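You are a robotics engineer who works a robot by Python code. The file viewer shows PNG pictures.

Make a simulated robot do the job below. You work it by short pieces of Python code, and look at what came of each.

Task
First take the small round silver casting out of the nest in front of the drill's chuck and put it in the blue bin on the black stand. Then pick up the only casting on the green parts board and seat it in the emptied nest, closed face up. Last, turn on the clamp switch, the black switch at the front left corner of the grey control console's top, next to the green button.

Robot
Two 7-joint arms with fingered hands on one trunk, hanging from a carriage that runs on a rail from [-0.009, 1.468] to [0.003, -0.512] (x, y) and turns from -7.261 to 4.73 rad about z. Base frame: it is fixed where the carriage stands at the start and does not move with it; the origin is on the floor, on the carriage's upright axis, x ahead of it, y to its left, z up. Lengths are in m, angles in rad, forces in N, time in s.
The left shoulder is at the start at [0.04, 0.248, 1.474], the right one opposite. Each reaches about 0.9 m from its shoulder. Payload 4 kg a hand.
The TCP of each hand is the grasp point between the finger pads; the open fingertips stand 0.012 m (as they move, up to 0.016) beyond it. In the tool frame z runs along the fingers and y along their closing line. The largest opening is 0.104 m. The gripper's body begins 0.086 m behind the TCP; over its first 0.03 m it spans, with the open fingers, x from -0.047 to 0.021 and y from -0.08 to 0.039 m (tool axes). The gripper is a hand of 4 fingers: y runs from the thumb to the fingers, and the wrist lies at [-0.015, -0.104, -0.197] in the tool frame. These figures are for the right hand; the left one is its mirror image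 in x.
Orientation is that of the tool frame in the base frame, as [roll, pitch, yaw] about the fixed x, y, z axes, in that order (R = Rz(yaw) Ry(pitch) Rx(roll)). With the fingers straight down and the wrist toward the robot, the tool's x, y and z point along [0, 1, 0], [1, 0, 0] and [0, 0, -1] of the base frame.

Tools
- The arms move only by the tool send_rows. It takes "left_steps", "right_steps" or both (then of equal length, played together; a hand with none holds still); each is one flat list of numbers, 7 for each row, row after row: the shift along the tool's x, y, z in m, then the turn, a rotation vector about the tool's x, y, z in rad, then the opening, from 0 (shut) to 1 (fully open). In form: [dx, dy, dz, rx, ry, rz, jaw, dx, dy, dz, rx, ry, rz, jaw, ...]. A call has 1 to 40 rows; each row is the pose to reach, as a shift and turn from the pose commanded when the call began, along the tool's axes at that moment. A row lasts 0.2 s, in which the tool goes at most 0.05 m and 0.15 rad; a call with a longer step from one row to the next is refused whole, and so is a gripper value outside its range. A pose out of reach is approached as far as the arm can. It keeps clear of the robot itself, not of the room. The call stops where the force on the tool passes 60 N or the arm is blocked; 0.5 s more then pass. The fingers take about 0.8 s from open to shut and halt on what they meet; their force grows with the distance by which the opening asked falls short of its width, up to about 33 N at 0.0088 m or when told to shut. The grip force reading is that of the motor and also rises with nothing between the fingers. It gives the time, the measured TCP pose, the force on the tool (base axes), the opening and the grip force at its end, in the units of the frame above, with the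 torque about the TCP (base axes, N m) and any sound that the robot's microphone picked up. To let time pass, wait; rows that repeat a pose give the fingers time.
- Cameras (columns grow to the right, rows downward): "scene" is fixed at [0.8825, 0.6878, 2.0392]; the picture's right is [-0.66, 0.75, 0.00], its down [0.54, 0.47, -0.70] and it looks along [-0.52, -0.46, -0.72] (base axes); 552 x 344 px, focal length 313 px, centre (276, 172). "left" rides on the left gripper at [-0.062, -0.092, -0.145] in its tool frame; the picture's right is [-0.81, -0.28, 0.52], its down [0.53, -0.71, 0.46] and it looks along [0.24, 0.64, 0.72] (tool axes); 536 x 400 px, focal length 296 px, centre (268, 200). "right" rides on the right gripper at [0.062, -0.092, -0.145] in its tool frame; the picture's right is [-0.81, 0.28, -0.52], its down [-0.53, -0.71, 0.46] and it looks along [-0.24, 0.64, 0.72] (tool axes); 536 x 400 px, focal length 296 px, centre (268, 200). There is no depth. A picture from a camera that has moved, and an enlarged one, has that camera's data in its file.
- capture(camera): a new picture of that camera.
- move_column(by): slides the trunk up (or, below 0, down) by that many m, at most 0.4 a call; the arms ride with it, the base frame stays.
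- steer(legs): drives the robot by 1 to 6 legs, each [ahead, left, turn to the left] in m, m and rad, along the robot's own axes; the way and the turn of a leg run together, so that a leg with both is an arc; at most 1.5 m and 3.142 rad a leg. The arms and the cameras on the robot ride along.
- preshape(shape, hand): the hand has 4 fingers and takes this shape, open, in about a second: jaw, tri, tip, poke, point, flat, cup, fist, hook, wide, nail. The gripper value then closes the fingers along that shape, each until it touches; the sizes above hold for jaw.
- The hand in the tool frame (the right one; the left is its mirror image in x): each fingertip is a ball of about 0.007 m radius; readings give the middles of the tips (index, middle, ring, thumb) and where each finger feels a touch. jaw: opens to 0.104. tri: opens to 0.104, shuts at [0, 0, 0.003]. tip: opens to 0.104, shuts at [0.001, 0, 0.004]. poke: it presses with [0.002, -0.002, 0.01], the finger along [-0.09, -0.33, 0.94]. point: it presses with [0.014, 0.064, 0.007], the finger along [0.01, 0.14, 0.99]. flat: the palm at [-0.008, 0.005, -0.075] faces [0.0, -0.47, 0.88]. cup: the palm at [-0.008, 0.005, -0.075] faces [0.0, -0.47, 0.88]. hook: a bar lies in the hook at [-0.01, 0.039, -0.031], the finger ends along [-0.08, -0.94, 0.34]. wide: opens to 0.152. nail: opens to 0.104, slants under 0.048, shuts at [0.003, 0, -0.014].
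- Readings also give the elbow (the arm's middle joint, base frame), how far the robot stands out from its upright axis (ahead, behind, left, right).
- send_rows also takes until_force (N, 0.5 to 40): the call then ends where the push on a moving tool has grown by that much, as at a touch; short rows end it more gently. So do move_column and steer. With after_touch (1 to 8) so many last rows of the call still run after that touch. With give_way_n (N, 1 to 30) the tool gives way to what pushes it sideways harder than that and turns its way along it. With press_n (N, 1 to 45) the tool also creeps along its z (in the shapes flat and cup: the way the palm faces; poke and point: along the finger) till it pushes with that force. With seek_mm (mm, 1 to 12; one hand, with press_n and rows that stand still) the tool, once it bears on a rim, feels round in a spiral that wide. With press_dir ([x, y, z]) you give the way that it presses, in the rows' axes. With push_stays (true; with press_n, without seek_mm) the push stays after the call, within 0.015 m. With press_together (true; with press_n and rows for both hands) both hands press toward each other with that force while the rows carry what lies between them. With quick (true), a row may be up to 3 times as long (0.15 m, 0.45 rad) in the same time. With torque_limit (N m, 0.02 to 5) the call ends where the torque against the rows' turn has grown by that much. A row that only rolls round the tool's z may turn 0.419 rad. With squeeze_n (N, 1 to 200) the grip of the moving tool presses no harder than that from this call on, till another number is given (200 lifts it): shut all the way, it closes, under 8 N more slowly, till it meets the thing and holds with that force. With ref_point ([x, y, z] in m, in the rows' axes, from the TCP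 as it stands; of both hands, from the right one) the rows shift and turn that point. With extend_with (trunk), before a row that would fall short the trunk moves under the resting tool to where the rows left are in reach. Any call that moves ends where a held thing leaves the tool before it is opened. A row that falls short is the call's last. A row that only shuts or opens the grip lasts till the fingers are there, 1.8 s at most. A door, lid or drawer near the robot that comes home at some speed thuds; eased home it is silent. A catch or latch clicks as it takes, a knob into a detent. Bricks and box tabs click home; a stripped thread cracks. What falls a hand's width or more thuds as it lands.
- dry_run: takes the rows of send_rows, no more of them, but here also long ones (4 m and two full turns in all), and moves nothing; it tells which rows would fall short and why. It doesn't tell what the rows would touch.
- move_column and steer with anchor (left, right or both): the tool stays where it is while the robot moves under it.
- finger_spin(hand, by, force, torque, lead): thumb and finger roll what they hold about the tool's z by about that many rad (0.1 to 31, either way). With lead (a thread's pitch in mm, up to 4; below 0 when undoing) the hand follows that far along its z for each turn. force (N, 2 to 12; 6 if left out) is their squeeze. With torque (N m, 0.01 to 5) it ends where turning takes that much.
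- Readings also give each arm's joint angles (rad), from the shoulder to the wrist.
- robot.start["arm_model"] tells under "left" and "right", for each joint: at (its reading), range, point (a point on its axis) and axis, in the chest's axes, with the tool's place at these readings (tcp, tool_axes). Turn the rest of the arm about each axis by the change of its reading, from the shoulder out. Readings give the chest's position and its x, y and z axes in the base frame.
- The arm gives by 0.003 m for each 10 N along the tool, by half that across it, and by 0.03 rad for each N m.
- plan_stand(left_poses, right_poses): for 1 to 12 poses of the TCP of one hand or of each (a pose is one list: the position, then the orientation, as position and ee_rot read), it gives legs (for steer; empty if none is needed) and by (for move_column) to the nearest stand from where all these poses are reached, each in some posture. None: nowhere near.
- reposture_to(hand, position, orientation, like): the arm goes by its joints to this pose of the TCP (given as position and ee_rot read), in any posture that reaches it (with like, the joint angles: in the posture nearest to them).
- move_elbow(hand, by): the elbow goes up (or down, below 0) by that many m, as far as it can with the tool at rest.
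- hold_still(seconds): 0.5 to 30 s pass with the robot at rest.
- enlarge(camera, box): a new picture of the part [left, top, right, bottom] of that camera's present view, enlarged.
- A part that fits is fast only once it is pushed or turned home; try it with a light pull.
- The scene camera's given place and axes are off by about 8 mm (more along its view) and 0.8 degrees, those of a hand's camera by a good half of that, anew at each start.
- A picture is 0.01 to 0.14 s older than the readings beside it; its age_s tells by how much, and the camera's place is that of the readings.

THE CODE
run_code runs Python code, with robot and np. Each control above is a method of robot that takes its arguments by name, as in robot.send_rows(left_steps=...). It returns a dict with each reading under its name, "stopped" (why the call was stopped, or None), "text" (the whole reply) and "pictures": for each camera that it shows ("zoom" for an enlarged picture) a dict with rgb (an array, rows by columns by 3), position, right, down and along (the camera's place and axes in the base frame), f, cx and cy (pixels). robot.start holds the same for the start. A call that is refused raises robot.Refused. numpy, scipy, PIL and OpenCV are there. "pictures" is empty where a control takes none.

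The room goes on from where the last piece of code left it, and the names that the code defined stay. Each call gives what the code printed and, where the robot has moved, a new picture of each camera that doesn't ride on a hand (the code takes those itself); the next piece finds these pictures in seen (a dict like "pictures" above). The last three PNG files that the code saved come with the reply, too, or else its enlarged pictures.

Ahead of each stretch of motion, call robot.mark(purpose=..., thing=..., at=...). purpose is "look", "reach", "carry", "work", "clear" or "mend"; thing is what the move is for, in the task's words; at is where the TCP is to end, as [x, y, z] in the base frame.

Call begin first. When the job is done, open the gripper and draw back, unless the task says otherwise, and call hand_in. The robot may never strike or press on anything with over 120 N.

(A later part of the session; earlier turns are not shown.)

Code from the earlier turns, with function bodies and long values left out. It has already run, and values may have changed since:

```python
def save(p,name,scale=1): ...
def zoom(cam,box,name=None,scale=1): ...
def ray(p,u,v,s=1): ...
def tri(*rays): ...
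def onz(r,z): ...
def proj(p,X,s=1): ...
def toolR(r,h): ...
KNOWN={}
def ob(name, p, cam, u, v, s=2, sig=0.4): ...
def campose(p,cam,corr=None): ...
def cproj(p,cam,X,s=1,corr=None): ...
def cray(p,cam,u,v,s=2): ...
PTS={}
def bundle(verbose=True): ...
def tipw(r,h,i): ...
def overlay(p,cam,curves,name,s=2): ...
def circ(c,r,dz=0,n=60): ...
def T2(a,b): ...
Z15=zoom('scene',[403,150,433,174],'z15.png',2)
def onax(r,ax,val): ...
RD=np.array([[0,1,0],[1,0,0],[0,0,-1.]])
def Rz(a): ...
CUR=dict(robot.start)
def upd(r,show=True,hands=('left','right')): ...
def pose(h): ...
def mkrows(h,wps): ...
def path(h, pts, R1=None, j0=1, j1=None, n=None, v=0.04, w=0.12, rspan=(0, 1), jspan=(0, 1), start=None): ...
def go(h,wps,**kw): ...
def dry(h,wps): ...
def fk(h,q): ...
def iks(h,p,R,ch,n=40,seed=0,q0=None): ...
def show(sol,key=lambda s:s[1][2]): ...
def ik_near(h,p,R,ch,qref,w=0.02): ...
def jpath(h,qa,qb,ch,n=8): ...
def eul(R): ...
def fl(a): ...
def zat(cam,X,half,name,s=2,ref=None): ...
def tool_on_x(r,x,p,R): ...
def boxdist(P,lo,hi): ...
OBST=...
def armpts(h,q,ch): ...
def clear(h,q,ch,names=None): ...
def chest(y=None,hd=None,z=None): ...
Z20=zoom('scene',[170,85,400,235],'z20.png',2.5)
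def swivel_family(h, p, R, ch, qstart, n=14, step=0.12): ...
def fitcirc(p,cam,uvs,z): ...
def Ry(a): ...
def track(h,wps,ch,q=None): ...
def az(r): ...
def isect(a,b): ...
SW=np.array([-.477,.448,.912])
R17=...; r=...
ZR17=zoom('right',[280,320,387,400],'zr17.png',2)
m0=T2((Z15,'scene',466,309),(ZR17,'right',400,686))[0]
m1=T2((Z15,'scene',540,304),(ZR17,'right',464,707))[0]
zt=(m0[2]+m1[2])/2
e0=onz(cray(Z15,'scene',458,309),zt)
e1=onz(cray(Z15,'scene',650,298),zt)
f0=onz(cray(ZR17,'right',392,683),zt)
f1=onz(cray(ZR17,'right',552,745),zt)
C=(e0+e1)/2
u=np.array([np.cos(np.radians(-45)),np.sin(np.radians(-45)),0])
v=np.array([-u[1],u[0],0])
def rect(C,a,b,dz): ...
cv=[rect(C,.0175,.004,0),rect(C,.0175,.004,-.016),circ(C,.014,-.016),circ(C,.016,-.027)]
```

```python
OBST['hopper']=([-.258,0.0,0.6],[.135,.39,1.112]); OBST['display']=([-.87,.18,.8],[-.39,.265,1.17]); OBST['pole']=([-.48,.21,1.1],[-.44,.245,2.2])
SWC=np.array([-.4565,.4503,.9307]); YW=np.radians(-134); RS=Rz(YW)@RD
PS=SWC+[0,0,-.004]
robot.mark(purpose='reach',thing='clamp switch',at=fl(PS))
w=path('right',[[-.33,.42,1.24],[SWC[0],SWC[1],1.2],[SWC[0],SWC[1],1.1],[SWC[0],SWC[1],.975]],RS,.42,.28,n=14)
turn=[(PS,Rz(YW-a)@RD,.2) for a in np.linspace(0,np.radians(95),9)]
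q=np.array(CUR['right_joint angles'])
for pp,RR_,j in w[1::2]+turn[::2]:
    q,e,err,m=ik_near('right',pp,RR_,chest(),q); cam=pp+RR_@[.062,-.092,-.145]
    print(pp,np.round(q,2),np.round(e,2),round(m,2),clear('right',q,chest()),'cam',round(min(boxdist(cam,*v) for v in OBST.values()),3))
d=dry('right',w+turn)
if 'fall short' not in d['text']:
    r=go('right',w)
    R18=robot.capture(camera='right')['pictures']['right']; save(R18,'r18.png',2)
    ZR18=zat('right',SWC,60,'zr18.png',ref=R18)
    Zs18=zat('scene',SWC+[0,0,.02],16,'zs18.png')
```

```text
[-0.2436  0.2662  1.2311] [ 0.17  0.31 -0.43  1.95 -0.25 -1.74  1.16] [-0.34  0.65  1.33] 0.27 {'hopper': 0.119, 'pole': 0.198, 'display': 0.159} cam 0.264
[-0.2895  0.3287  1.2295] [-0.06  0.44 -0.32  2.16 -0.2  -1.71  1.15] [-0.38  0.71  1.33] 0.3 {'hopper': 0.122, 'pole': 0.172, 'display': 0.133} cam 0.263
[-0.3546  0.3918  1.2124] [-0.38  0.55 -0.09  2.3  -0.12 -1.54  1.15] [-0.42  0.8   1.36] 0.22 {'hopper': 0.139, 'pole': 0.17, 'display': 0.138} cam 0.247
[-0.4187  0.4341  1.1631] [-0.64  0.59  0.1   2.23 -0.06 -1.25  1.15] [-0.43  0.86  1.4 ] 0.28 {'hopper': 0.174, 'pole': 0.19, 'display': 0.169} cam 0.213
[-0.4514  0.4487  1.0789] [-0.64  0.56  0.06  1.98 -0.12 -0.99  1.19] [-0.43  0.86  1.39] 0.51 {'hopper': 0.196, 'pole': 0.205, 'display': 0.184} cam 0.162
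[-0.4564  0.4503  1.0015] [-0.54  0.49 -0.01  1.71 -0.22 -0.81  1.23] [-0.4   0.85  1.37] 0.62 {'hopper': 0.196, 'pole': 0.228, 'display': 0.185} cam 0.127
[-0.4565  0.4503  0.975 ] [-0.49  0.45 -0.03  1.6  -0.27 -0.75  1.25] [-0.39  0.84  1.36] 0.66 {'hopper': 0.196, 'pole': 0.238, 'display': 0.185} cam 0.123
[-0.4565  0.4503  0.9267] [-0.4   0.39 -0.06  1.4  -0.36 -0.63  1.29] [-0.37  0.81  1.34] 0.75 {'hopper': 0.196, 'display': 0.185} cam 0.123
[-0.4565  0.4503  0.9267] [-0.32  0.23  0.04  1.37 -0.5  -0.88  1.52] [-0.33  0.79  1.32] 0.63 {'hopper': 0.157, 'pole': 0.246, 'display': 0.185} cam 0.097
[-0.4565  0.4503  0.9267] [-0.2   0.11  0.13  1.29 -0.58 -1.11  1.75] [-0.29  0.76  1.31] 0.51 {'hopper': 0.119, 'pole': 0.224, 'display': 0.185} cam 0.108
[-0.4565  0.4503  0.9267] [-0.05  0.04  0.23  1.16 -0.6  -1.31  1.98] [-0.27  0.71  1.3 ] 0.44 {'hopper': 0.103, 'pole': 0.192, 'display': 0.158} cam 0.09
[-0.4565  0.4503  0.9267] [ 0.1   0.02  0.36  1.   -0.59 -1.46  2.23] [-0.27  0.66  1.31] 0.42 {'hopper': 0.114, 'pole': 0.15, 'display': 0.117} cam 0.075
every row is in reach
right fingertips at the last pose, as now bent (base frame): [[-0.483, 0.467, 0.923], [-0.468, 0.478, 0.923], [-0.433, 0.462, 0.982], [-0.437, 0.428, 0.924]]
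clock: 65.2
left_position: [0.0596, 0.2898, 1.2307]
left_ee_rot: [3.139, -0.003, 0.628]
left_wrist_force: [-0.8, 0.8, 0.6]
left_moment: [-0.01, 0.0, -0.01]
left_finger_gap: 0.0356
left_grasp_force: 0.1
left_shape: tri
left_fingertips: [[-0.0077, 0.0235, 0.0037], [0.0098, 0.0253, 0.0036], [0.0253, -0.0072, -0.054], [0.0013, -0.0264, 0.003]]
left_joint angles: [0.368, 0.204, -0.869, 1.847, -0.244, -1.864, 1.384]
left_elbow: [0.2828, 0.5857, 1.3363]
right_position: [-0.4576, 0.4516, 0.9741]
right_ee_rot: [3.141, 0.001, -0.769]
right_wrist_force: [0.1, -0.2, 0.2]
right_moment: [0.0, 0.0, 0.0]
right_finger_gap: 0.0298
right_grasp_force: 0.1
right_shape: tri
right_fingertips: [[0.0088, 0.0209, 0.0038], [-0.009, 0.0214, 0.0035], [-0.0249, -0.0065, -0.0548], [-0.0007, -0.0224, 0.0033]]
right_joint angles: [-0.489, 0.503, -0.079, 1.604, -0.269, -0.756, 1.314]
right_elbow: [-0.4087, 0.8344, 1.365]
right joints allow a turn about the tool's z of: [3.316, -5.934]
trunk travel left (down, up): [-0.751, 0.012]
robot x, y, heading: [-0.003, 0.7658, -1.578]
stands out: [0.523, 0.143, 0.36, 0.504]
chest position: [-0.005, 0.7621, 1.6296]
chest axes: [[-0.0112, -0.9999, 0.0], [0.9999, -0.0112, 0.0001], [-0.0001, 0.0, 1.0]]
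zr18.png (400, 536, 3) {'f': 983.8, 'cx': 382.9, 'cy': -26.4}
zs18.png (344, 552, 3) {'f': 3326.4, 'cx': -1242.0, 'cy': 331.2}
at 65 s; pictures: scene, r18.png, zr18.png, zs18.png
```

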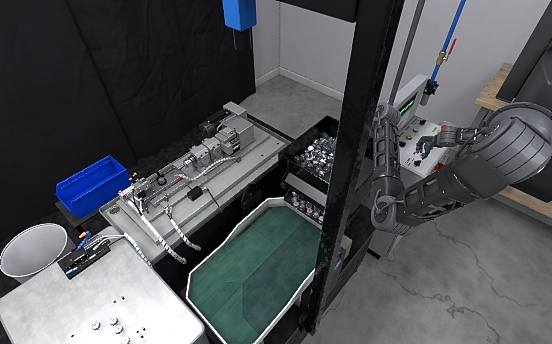

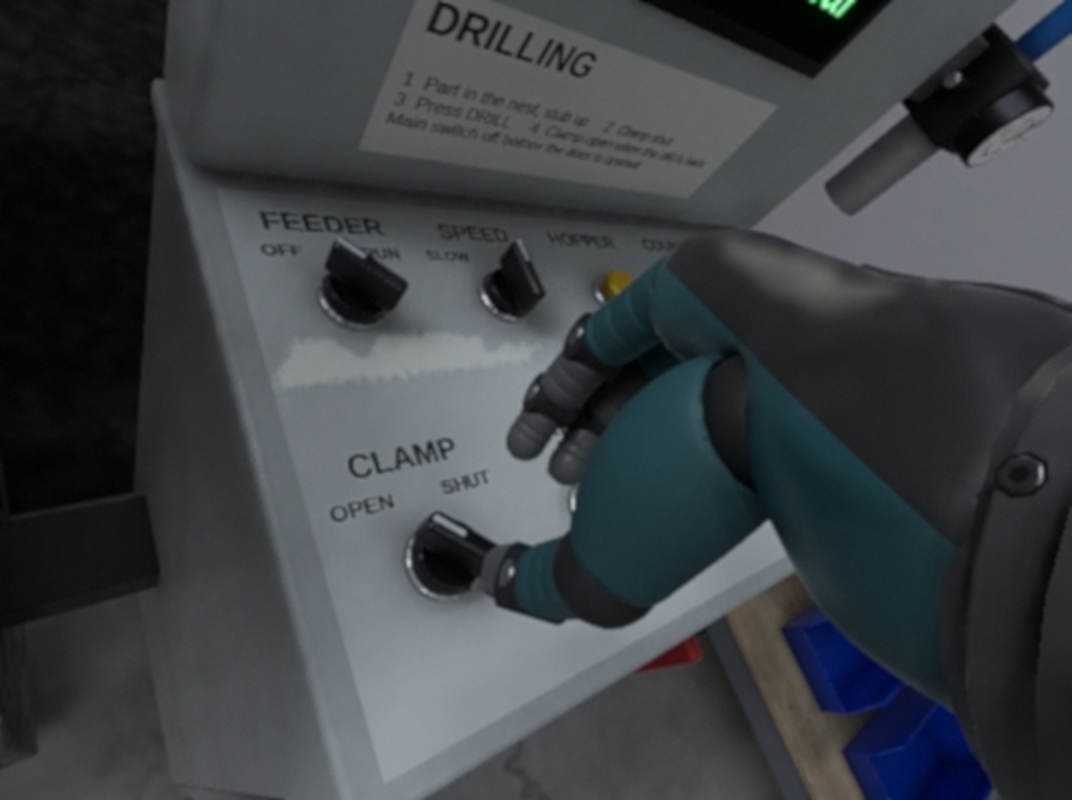

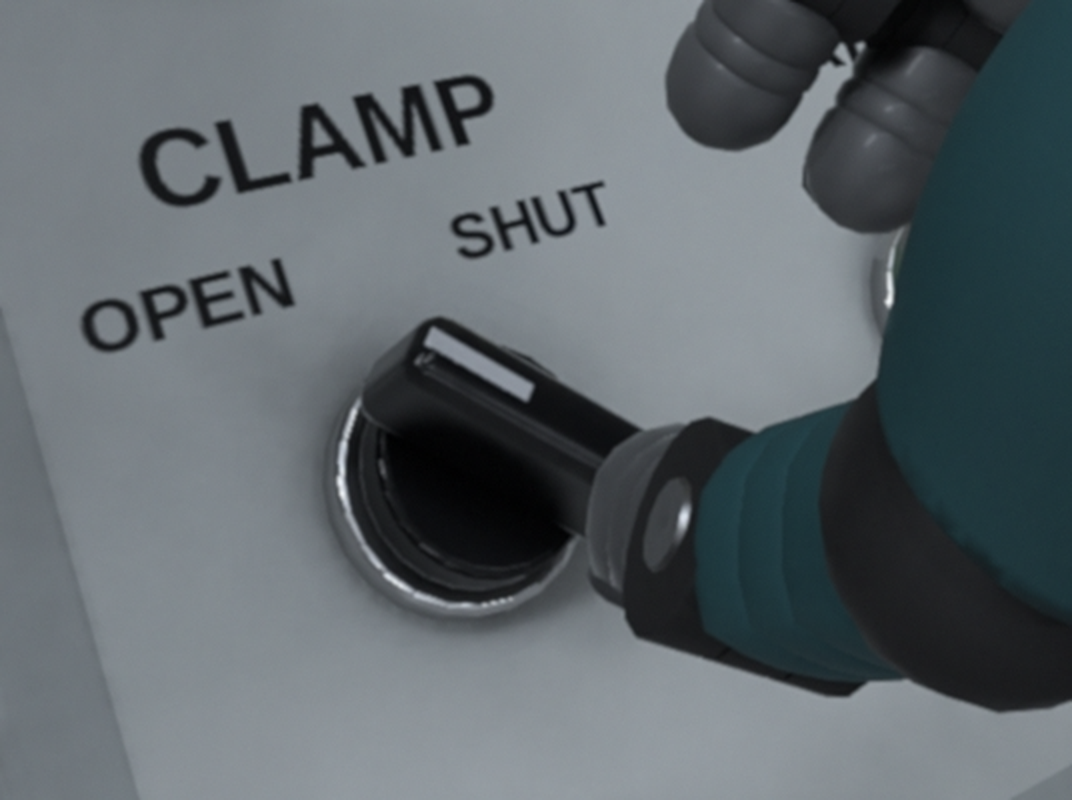

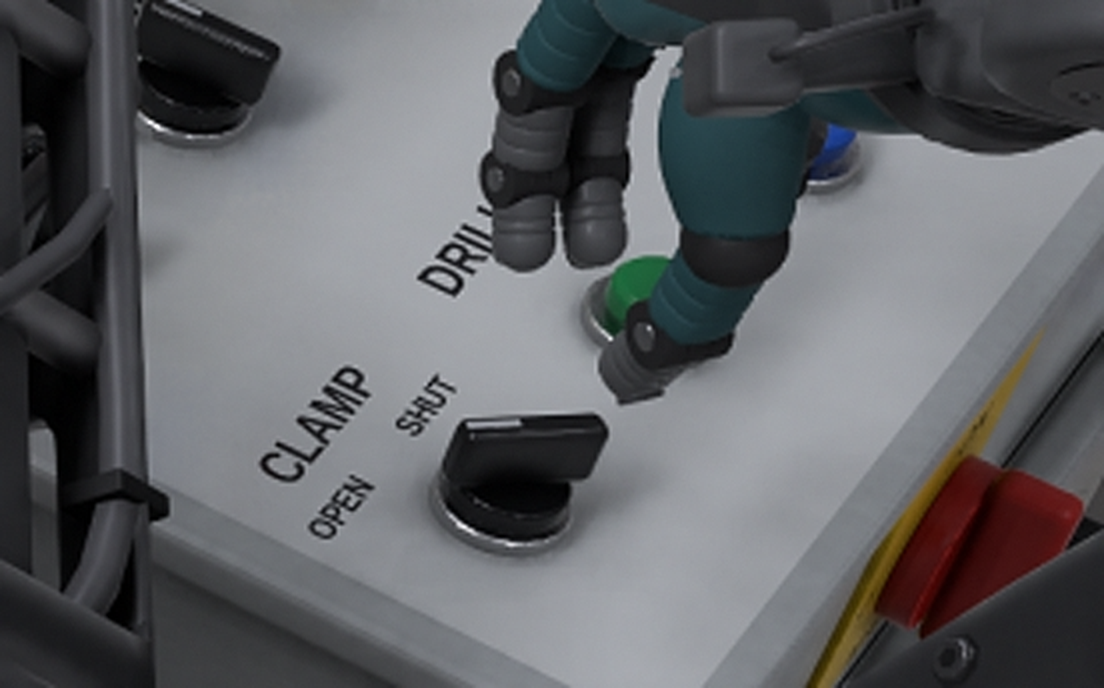

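```python
ob('m0',ZR18,'right',429,337,sig=.7);ob('m1',ZR18,'right',531,392,sig=.7)
for n,i,a,b in [('Ri5',0,(524,241),(731,87)),('Rm5',1,(595,237),(869,168))]:
    KNOWN[n]=(tipw(CUR,'right',i),0.0008); ob(n,Zs18,'scene',*a,sig=.25); ob(n,ZR18,'right',*b,sig=.6)
print([cproj(Zs18,'scene',tipw(CUR,'right',i),2) for i in (0,1,3)],[cproj(ZR18,'right',tipw(CUR,'right',i),2) for i in (0,1)])
bundle(['m0','m1','green','Ri5','Rm5'])
print(T2((Z15,'scene',466,309),(ZR18,'right',429,337)),T2((Z15,'scene',540,304),(ZR18,'right',531,392)))
zt=(PTS['m0'][2]+PTS['m1'][2])/2
e0=onz(cray(Z15,'scene',458,309),zt); e1=onz(cray(Z15,'scene',650,298),zt); print((e0+e1)/2)
a=onz(cray(ZR18,'right',429,337),zt); b=onz(cray(ZR18,'right',531,392),zt); print(a,b,np.degrees(np.arctan2(*(a-b)[1::-1])))
for dz in (-.028,-.031):
    print('bezel',dz,fitcirc(ZR18,'right',[(326,475),(345,555),(400,600),(470,617),(540,595),(355,400)],zt+dz),fitcirc(Z15,'scene',[(419,400),(440,450),(480,476),(530,485),(580,474),(606,445)],zt+dz))
C=b-0.0015*u
cv=[rect(C,.0175,.004,0),rect(C,.0175,.004,-.016),circ(C,.014,-.017),circ(C,.0165,-.03)]
overlay(Z15,'scene',cv,'o1.png');overlay(ZR18,'right',cv,'o2.png');print(C)
```

```text
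[array([528.1314, 240.2335]), array([600.6018, 234.1207]), array([639.4201, 361.4499])] [array([718.6339,  78.0632]), array([862.2061, 160.402 ])]
m0 [-0.4464  0.4396  0.9301] sd [0.0015 0.0007 0.0023] [('s', 0.06), ('r', 0.48), ('r', 0.14)]
m1 [-0.4559  0.4486  0.9303] sd [0.0016 0.0007 0.0024] [('s', 0.02), ('r', 0.04), ('r', 0.04)]
green [-0.5451  0.4507  0.9136] sd [0.0037 0.0011 0.0034] [('s', 0.01), ('r', 0.08)]
Ri5 [-0.4663  0.4311  0.9705] sd [0.0006 0.0005 0.0007] [('s', 0.08), ('r', 0.35)]
Rm5 [-0.4791  0.4429  0.9707] sd [0.0006 0.0005 0.0007] [('s', 0.02), ('r', 0.2)]
scene [-0.0068 -0.004  -0.0047 -0.0029 -0.0104 -0.0077] [0.0026 0.0039 0.0011 0.0026 0.0015 0.0009]
left [-0.0004  0.0014  0.0031  0.0018 -0.0012 -0.0011] [0.0006 0.0006 0.0008 0.0015 0.0017 0.0017]
right [ 0.0021  0.0009 -0.0047 -0.0021  0.0009  0.0086] [0.0005 0.0005 0.0011 0.0013 0.0014 0.0012]
(array([-0.4469,  0.4394,  0.9295]), [0.0001, 0.0001]) (array([-0.456 ,  0.4487,  0.9302]), [0.0001, 0.0001])
[-0.4578  0.4505  0.9302]
[-0.4465  0.4396  0.9302] [-0.456   0.4486  0.9302] -43.27378364700259
bezel -0.028 (array([-0.4583,  0.452 ]), np.float64(0.016296883491181084), np.float64(0.000508407085804876)) (array([-0.4565,  0.4523]), np.float64(0.016065081871587936), np.float64(0.0005473756699770002))
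bezel -0.031 (array([-0.4598,  0.4516]), np.float64(0.016517891697522116), np.float64(0.0005153017867544525)) (array([-0.4601,  0.4517]), np.float64(0.016107240321942166), np.float64(0.0005488121089632352))
[-0.4571  0.4496  0.9302]
at 65 s; pictures: o1.png, o2.png
```

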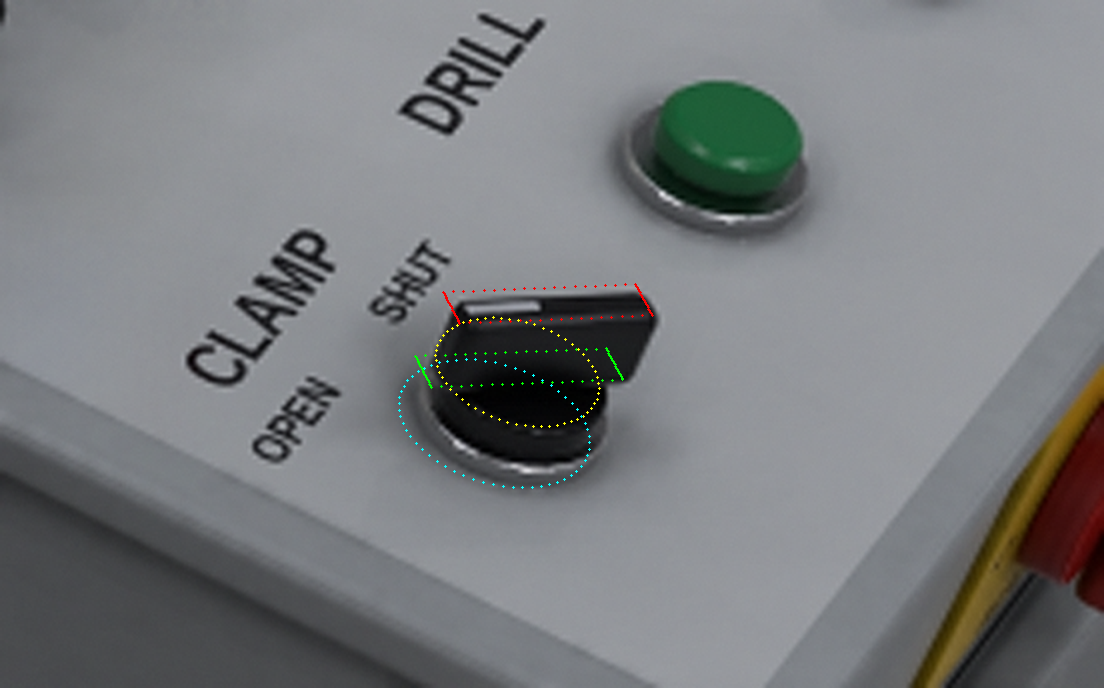

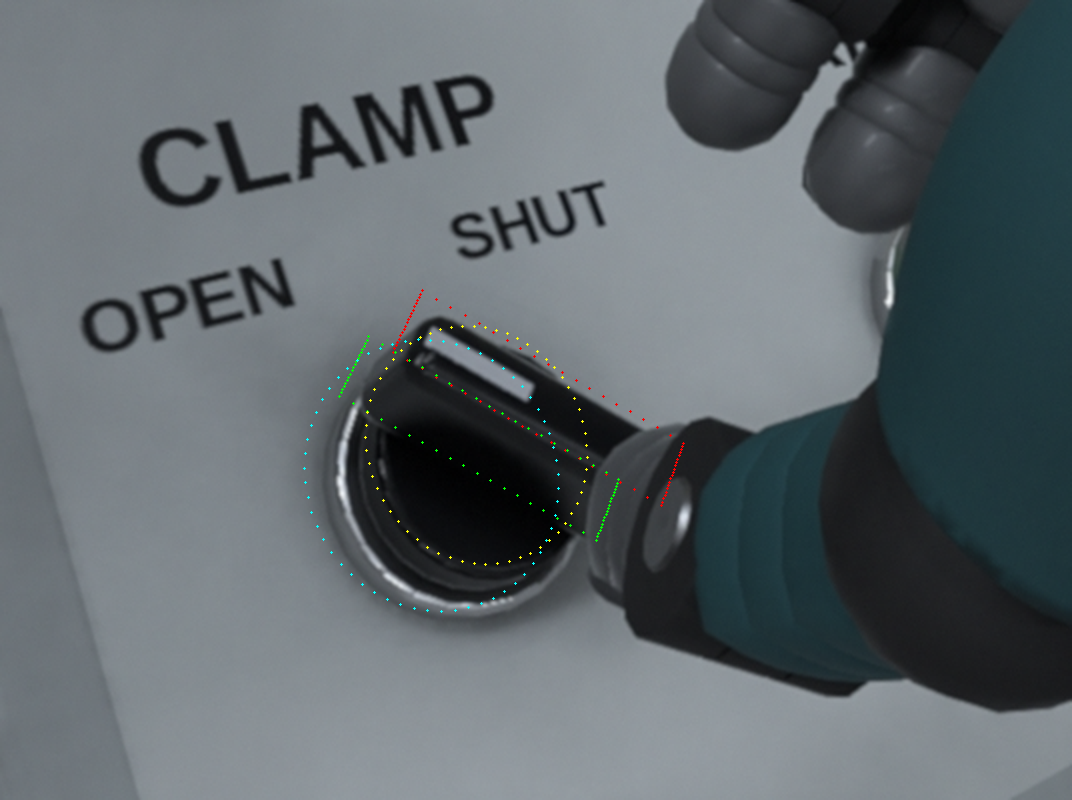

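```python
PS=np.array([-.4585,.4512,.9265]); RS=Rz(np.radians(-133.8))@RD
p,R=pose('right')
w=path('right',[PS+[0,0,.025],PS],RS,.28,.19,n=6,jspan=(.3,1))
r=go('right',w,until_force=5)
print(r['stopped'])
if r['stopped'] is None:
    p,R=pose('right')
    r=go('right',[(p,R,0)],squeeze_n=20)
ZR19=zoom('right',[190,190,350,310],'zr19.png',2)
Zs19=zat('scene',SWC+[0,0,.01],16,'zs19.png')
```

```text
clock: 67.8
left_position: [0.0596, 0.2898, 1.2308]
left_ee_rot: [3.139, -0.003, 0.628]
left_wrist_force: [0.8, -0.2, 0.0]
left_moment: [0.02, -0.02, 0.01]
left_finger_gap: 0.0356
left_grasp_force: 0.1
left_shape: tri
left_fingertips: [[-0.0077, 0.0235, 0.0037], [0.0098, 0.0253, 0.0036], [0.0253, -0.0072, -0.054], [0.0013, -0.0264, 0.003]]
left_joint angles: [0.368, 0.204, -0.869, 1.848, -0.244, -1.864, 1.384]
left_elbow: [0.2828, 0.5857, 1.3363]
right_position: [-0.4581, 0.453, 0.9296]
right_ee_rot: [-3.141, 0.0, -0.762]
right_wrist_force: [-0.3, -0.2, 0.3]
right_moment: [-0.04, 0.0, -0.04]
right_finger_gap: 0.0203
right_grasp_force: 0.1
right_shape: tri
right_fingertips: [[0.008, 0.0176, 0.0039], [-0.009, 0.0148, 0.0036], [-0.0252, -0.0068, -0.0571], [0.001, -0.0135, 0.0017]]
right_joint angles: [-0.398, 0.436, -0.101, 1.4, -0.354, -0.634, 1.34]
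right_elbow: [-0.3873, 0.8127, 1.3472]
right joints allow a turn about the tool's z of: [2.967, -5.934]
trunk travel left (down, up): [-0.751, 0.012]
robot x, y, heading: [-0.003, 0.7658, -1.578]
stands out: [0.523, 0.123, 0.36, 0.505]
chest position: [-0.005, 0.762, 1.6295]
chest axes: [[-0.0112, -0.9999, 0.0], [0.9999, -0.0112, 0.0], [0.0, 0.0, 1.0]]
None
clock: 68.9
left_position: [0.0597, 0.2898, 1.2308]
left_ee_rot: [3.139, -0.003, 0.628]
left_wrist_force: [-0.2, -1.1, 0.8]
left_mean force: [-0.04, 0.15, -0.01]
left_moment: [0.02, -0.01, 0.03]
left_finger_gap: 0.0356
left_grasp_force: 0.1
left_shape: tri
left_fingertips: [[-0.0077, 0.0235, 0.0037], [0.0098, 0.0253, 0.0036], [0.0253, -0.0072, -0.054], [0.0013, -0.0264, 0.003]]
left_joint angles: [0.368, 0.204, -0.869, 1.847, -0.244, -1.864, 1.384]
left_elbow: [0.2828, 0.5857, 1.3363]
right_position: [-0.4582, 0.453, 0.9296]
right_ee_rot: [3.141, 0.0, -0.762]
right_wrist_force: [-0.1, 0.2, -0.1]
right_mean force: [-0.16, -0.17, 0.53]
right_moment: [-0.03, 0.02, 0.03]
right_finger_gap: 0.0046
right_grasp_force: 20.1
right_shape: tri
right_fingertips: [[0.0083, 0.0096, 0.0038], [-0.0087, 0.0101, 0.0042], [-0.025, -0.0065, -0.0575], [0.0003, -0.0085, 0.0026]]
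right_touch: [[0.0078, 0.0057, 0.0042], [-0.0094, 0.0049, 0.0039], -, [0.0001, -0.0049, 0.002]]
right_joint angles: [-0.398, 0.436, -0.101, 1.4, -0.354, -0.634, 1.34]
right_elbow: [-0.3873, 0.8127, 1.3472]
right joints allow a turn about the tool's z of: [2.967, -5.934]
trunk travel left (down, up): [-0.751, 0.012]
robot x, y, heading: [-0.003, 0.7658, -1.578]
stands out: [0.523, 0.124, 0.36, 0.505]
chest position: [-0.005, 0.762, 1.6295]
chest axes: [[-0.0112, -0.9999, 0.0], [0.9999, -0.0112, 0.0], [0.0, 0.0, 1.0]]
zr19.png (400, 536, 3) {'f': 985.0, 'cx': 261.3, 'cy': 33.3}
zs19.png (344, 552, 3) {'f': 3326.4, 'cx': -1231.4, 'cy': 310.0}
at 69 s; pictures: scene, zr19.png, zs19.png
```

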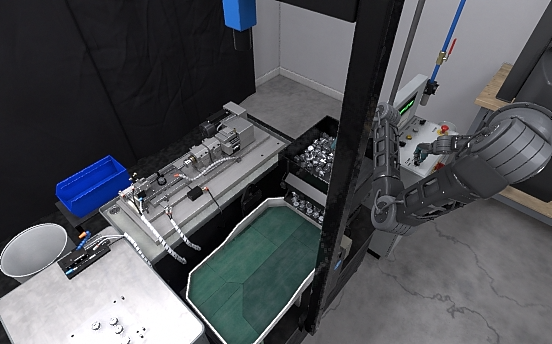

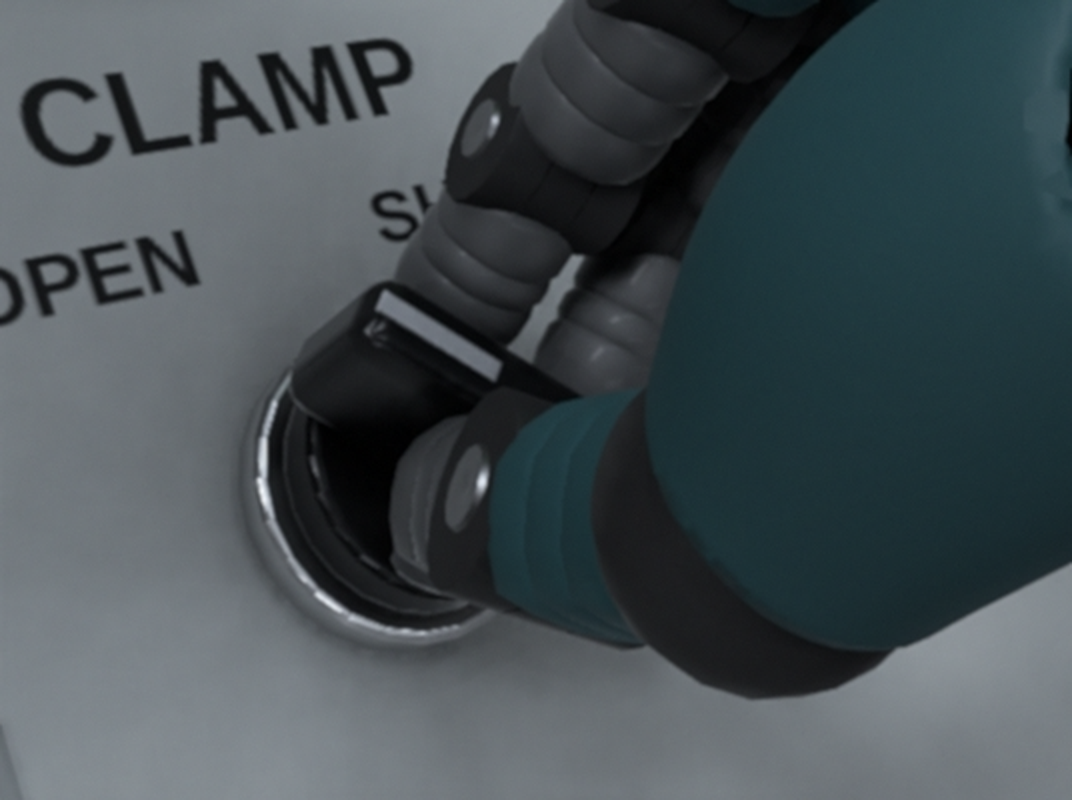

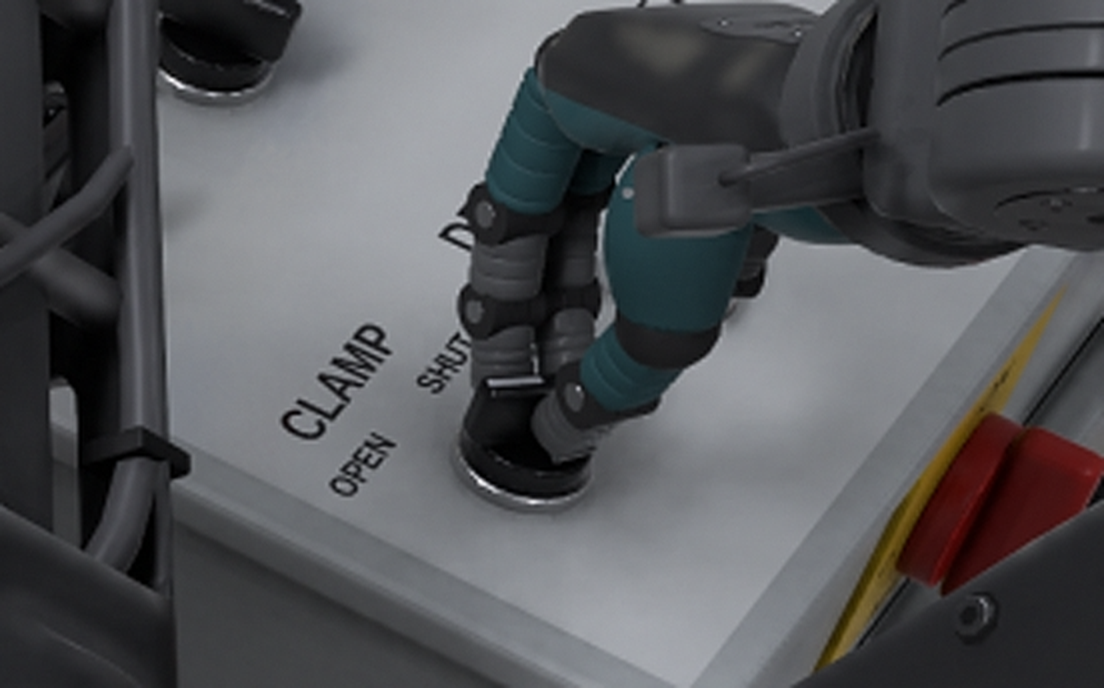

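```python
print(T2((Z15,'scene',466,309),(ZR19,'right',382,301)),T2((Z15,'scene',540,304),(ZR19,'right',497,372)))
p,R=pose('right')
robot.mark(purpose='work',thing='clamp switch',at=fl(p))
angs=[.05,.14,.26,.39,.52,.65,.78,.91,1.04,1.17,1.29,1.40,1.49,1.55,1.59]
w=[(p+np.array([-.0002,-.0008,-.001])*min(1,a/.8),Rz(-a)@R,0) for a in angs]
r=go('right',w,torque_limit=0.5)
R20=robot.capture(camera='right')['pictures']['right']; save(R20,'r20.png',2)
ZR20=zoom('right',[190,190,350,310],'zr20.png',2)
Zs20=zoom('scene',[148,160,190,195]);Zs20=zoom('scene',[110,150,190,205],'zs20.png',2)
```

```text
(array([-0.448 ,  0.4387,  0.9287]), [0.0004, 0.0004]) (array([-0.4563,  0.4482,  0.9301]), [0.0005, 0.0005])
clock: 72.2
left_position: [0.0594, 0.2896, 1.2309]
left_ee_rot: [3.139, -0.003, 0.628]
left_wrist_force: [-0.1, 0.0, 0.5]
left_moment: [0.01, -0.02, 0.0]
left_finger_gap: 0.0356
left_grasp_force: 0.0
left_shape: tri
left_fingertips: [[-0.0077, 0.0235, 0.0037], [0.0098, 0.0253, 0.0036], [0.0253, -0.0072, -0.054], [0.0013, -0.0264, 0.003]]
left_joint angles: [0.37, 0.204, -0.869, 1.848, -0.244, -1.866, 1.382]
left_elbow: [0.2827, 0.5838, 1.3328]
right_position: [-0.4582, 0.4497, 0.9287]
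right_ee_rot: [-3.14, 0.005, -2.353]
right_wrist_force: [-0.1, 0.3, 4.2]
right_moment: [0.04, 0.0, 0.03]
right_finger_gap: 0.005
right_grasp_force: 19.4
right_shape: tri
right_fingertips: [[0.0084, 0.0098, 0.0026], [-0.0089, 0.0089, 0.0041], [-0.0256, -0.0035, -0.0658], [-0.0015, -0.0093, 0.0026]]
right_touch: [[0.008, 0.0052, 0.0031], [-0.0097, 0.0052, 0.0043], -, [-0.0007, -0.0034, 0.0026]]
right_joint angles: [0.047, 0.195, 0.04, 1.028, -0.293, -1.518, 2.327]
right_elbow: [-0.3193, 0.6815, 1.3124]
right joints allow a turn about the tool's z of: [1.222, -6.283]
trunk travel left (down, up): [-0.751, 0.012]
robot x, y, heading: [-0.003, 0.7658, -1.578]
stands out: [0.523, 0.094, 0.36, 0.492]
chest position: [-0.0051, 0.7621, 1.6287]
chest axes: [[-0.0112, -0.9999, 0.0002], [0.9999, -0.0112, -0.0002], [0.0002, 0.0002, 1.0]]
heard: click
zr20.png (400, 536, 3) {'f': 985.0, 'cx': 261.3, 'cy': 33.3}
None (344, 552, 3) {'f': 3079.9, 'cx': 1327.7, 'cy': 117.9}
zs20.png (344, 552, 3) {'f': 1959.9, 'cx': 1064.1, 'cy': 137.6}
at 72 s; pictures: scene, r20.png, zr20.png, zs20.png
```

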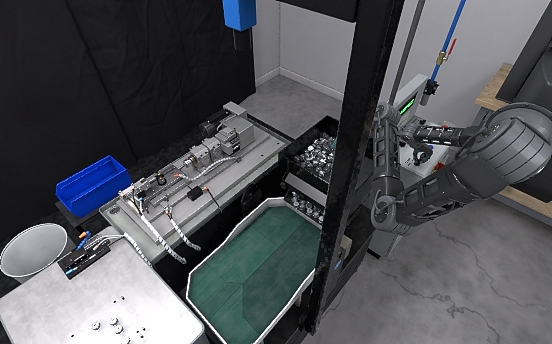

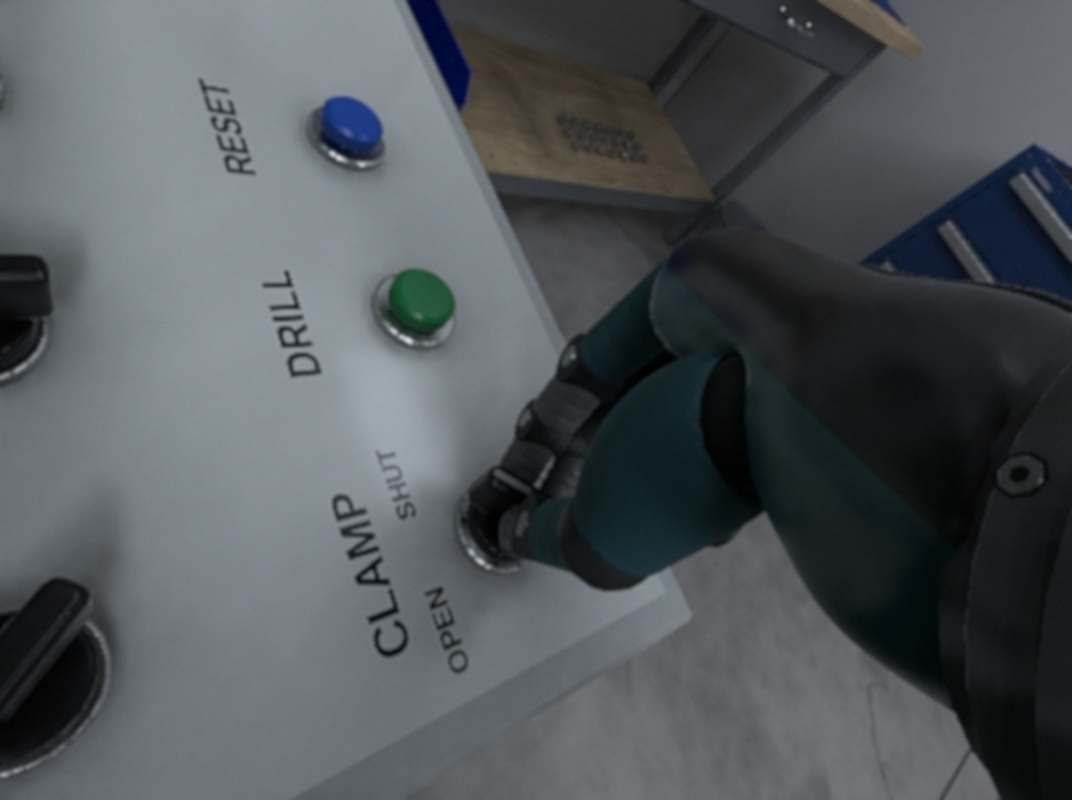

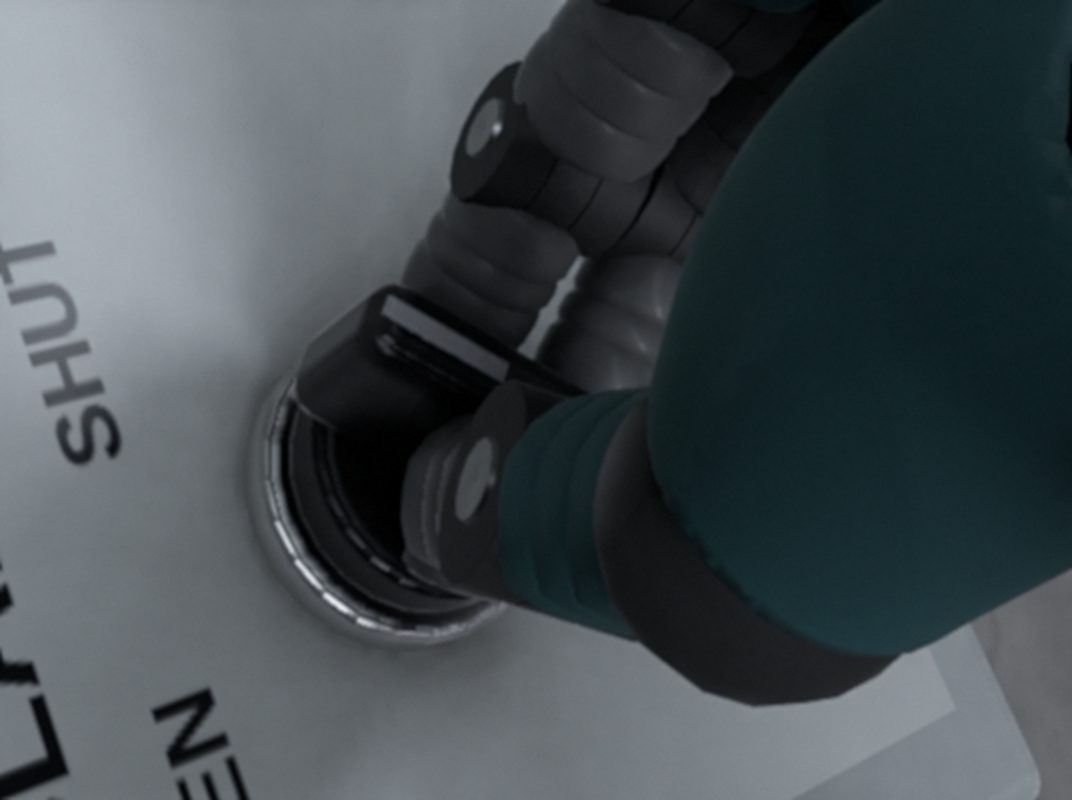

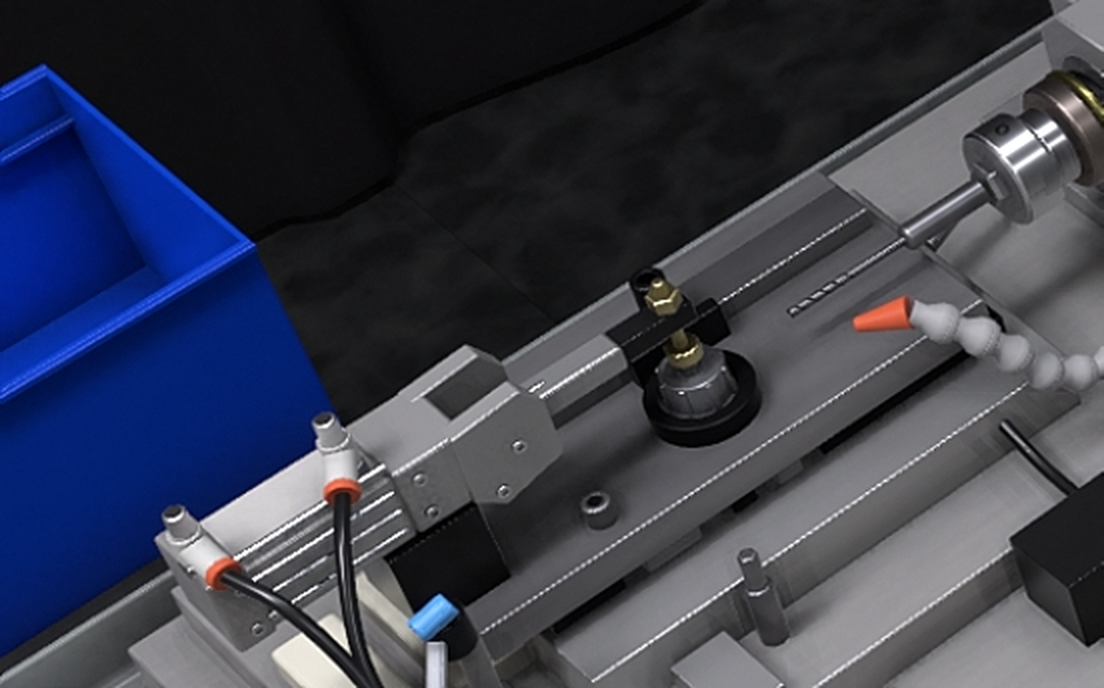

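```python
p,R=pose('right')
tgt=np.array([-.445,.49,1.11])
robot.mark(purpose='clear',thing='clamp switch',at=fl(tgt))
wr=[(p,R,.15),(p,R,.27),(p+[0,0,.004],R,.3)]+path('right',[p+[0,0,.11],tgt],Rz(.7)@R,.3,1,n=9,rspan=(.25,1),jspan=(.25,1),start=(p+[0,0,.004],R))
pl,Rl=pose('left')
wl=[(pl,Rl,j) for j in np.r_[[.33]*4,np.linspace(.4,1,8)]]
d=robot.dry_run(right_steps=mkrows('right',wr));print(d['text'])
if 'fall short' not in d['text']:
    r=upd(robot.send_rows(right_steps=mkrows('right',wr),left_steps=mkrows('left',wl)))
    R21=robot.capture(camera='right')['pictures']['right']; save(R21,'r21.png',2)
    Za=zoom('scene',[385,105,470,190],'za.png',2)
    Zc=zoom('scene',[148,166,176,192],'zc.png',2)
```

```text
every row is in reach
right fingertips at the last pose, as now bent (base frame): [[-0.454, 0.483, 1.105], [-0.452, 0.5, 1.104], [-0.438, 0.515, 1.174], [-0.435, 0.491, 1.106]]
clock: 76.1
left_position: [0.0595, 0.2896, 1.2309]
left_ee_rot: [3.139, -0.003, 0.628]
left_wrist_force: [-0.8, 0.5, 1.1]
left_moment: [0.01, 0.03, 0.0]
left_finger_gap: 0.1003
left_grasp_force: 0.0
left_shape: tri
left_fingertips: [[-0.0086, 0.0573, 0.004], [0.0091, 0.0588, 0.0038], [0.0253, -0.0072, -0.054], [0.0002, -0.0592, 0.0019]]
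left_joint angles: [0.37, 0.204, -0.869, 1.85, -0.244, -1.866, 1.382]
left_elbow: [0.2821, 0.5832, 1.3331]
right_position: [-0.4434, 0.4904, 1.1101]
right_ee_rot: [3.14, 0.003, -1.652]
right_wrist_force: [-0.8, -0.1, -0.4]
right_moment: [0.01, 0.01, 0.01]
right_finger_gap: 0.1012
right_grasp_force: 0.1
right_shape: tri
right_fingertips: [[0.0103, 0.0578, 0.0031], [-0.0087, 0.0587, 0.0039], [-0.0249, -0.0075, -0.0552], [0.0008, -0.0603, 0.0017]]
right_joint angles: [-0.504, 0.497, -0.03, 2.047, -0.197, -1.689, 1.876]
right_elbow: [-0.4071, 0.8356, 1.3636]
left joints allow a turn about the tool's z of: [4.712, -0.349]
right joints allow a turn about the tool's z of: [1.047, -1.571]
trunk travel left (down, up): [-0.751, 0.012]
robot x, y, heading: [-0.003, 0.7658, -1.578]
stands out: [0.534, 0.139, 0.36, 0.511]
chest position: [-0.005, 0.7622, 1.6286]
chest axes: [[-0.0112, -0.9999, 0.0001], [0.9999, -0.0112, -0.0001], [0.0001, 0.0001, 1.0]]
za.png (344, 552, 3) {'f': 1268.2, 'cx': -337.1, 'cy': 271.2}
zc.png (344, 552, 3) {'f': 4146.0, 'cx': 1784.3, 'cy': 79.4}
at 76 s; pictures: scene, r21.png, za.png, zc.png
```

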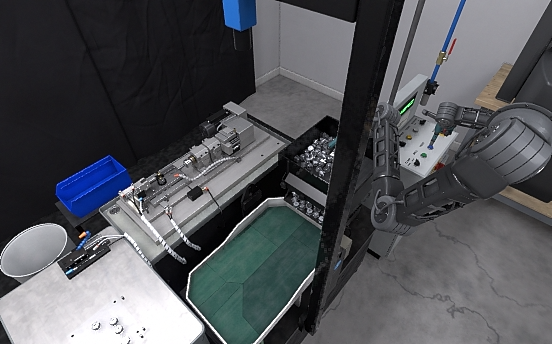

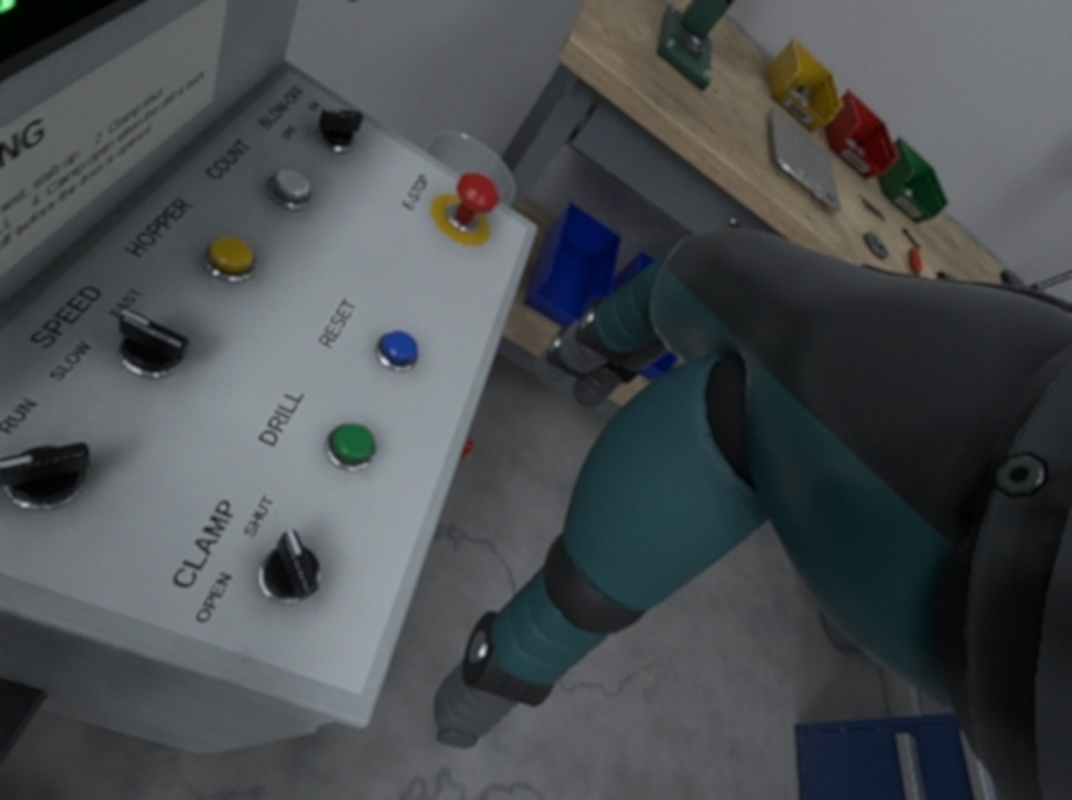

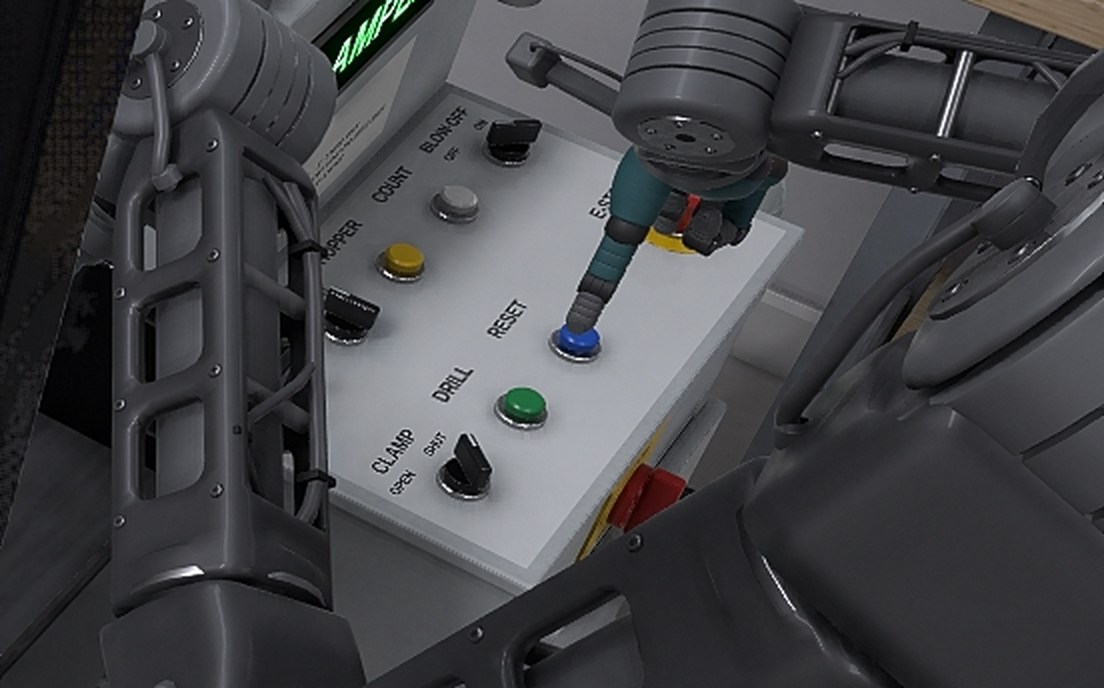

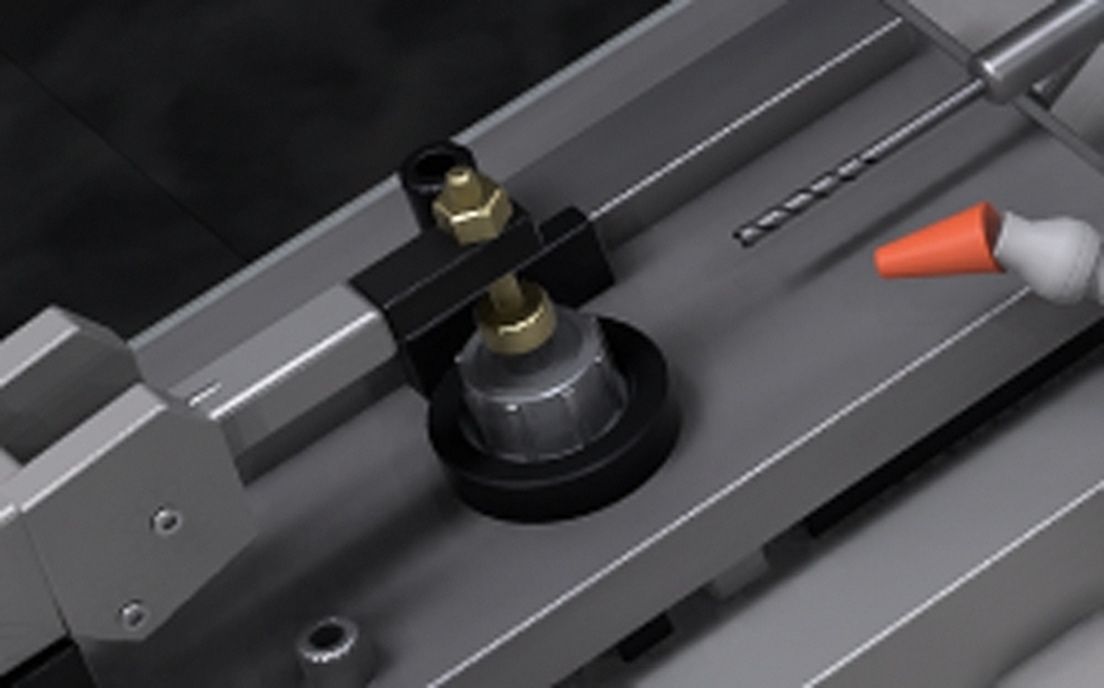

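Request:
hand_in()

```text
Handed in.
```

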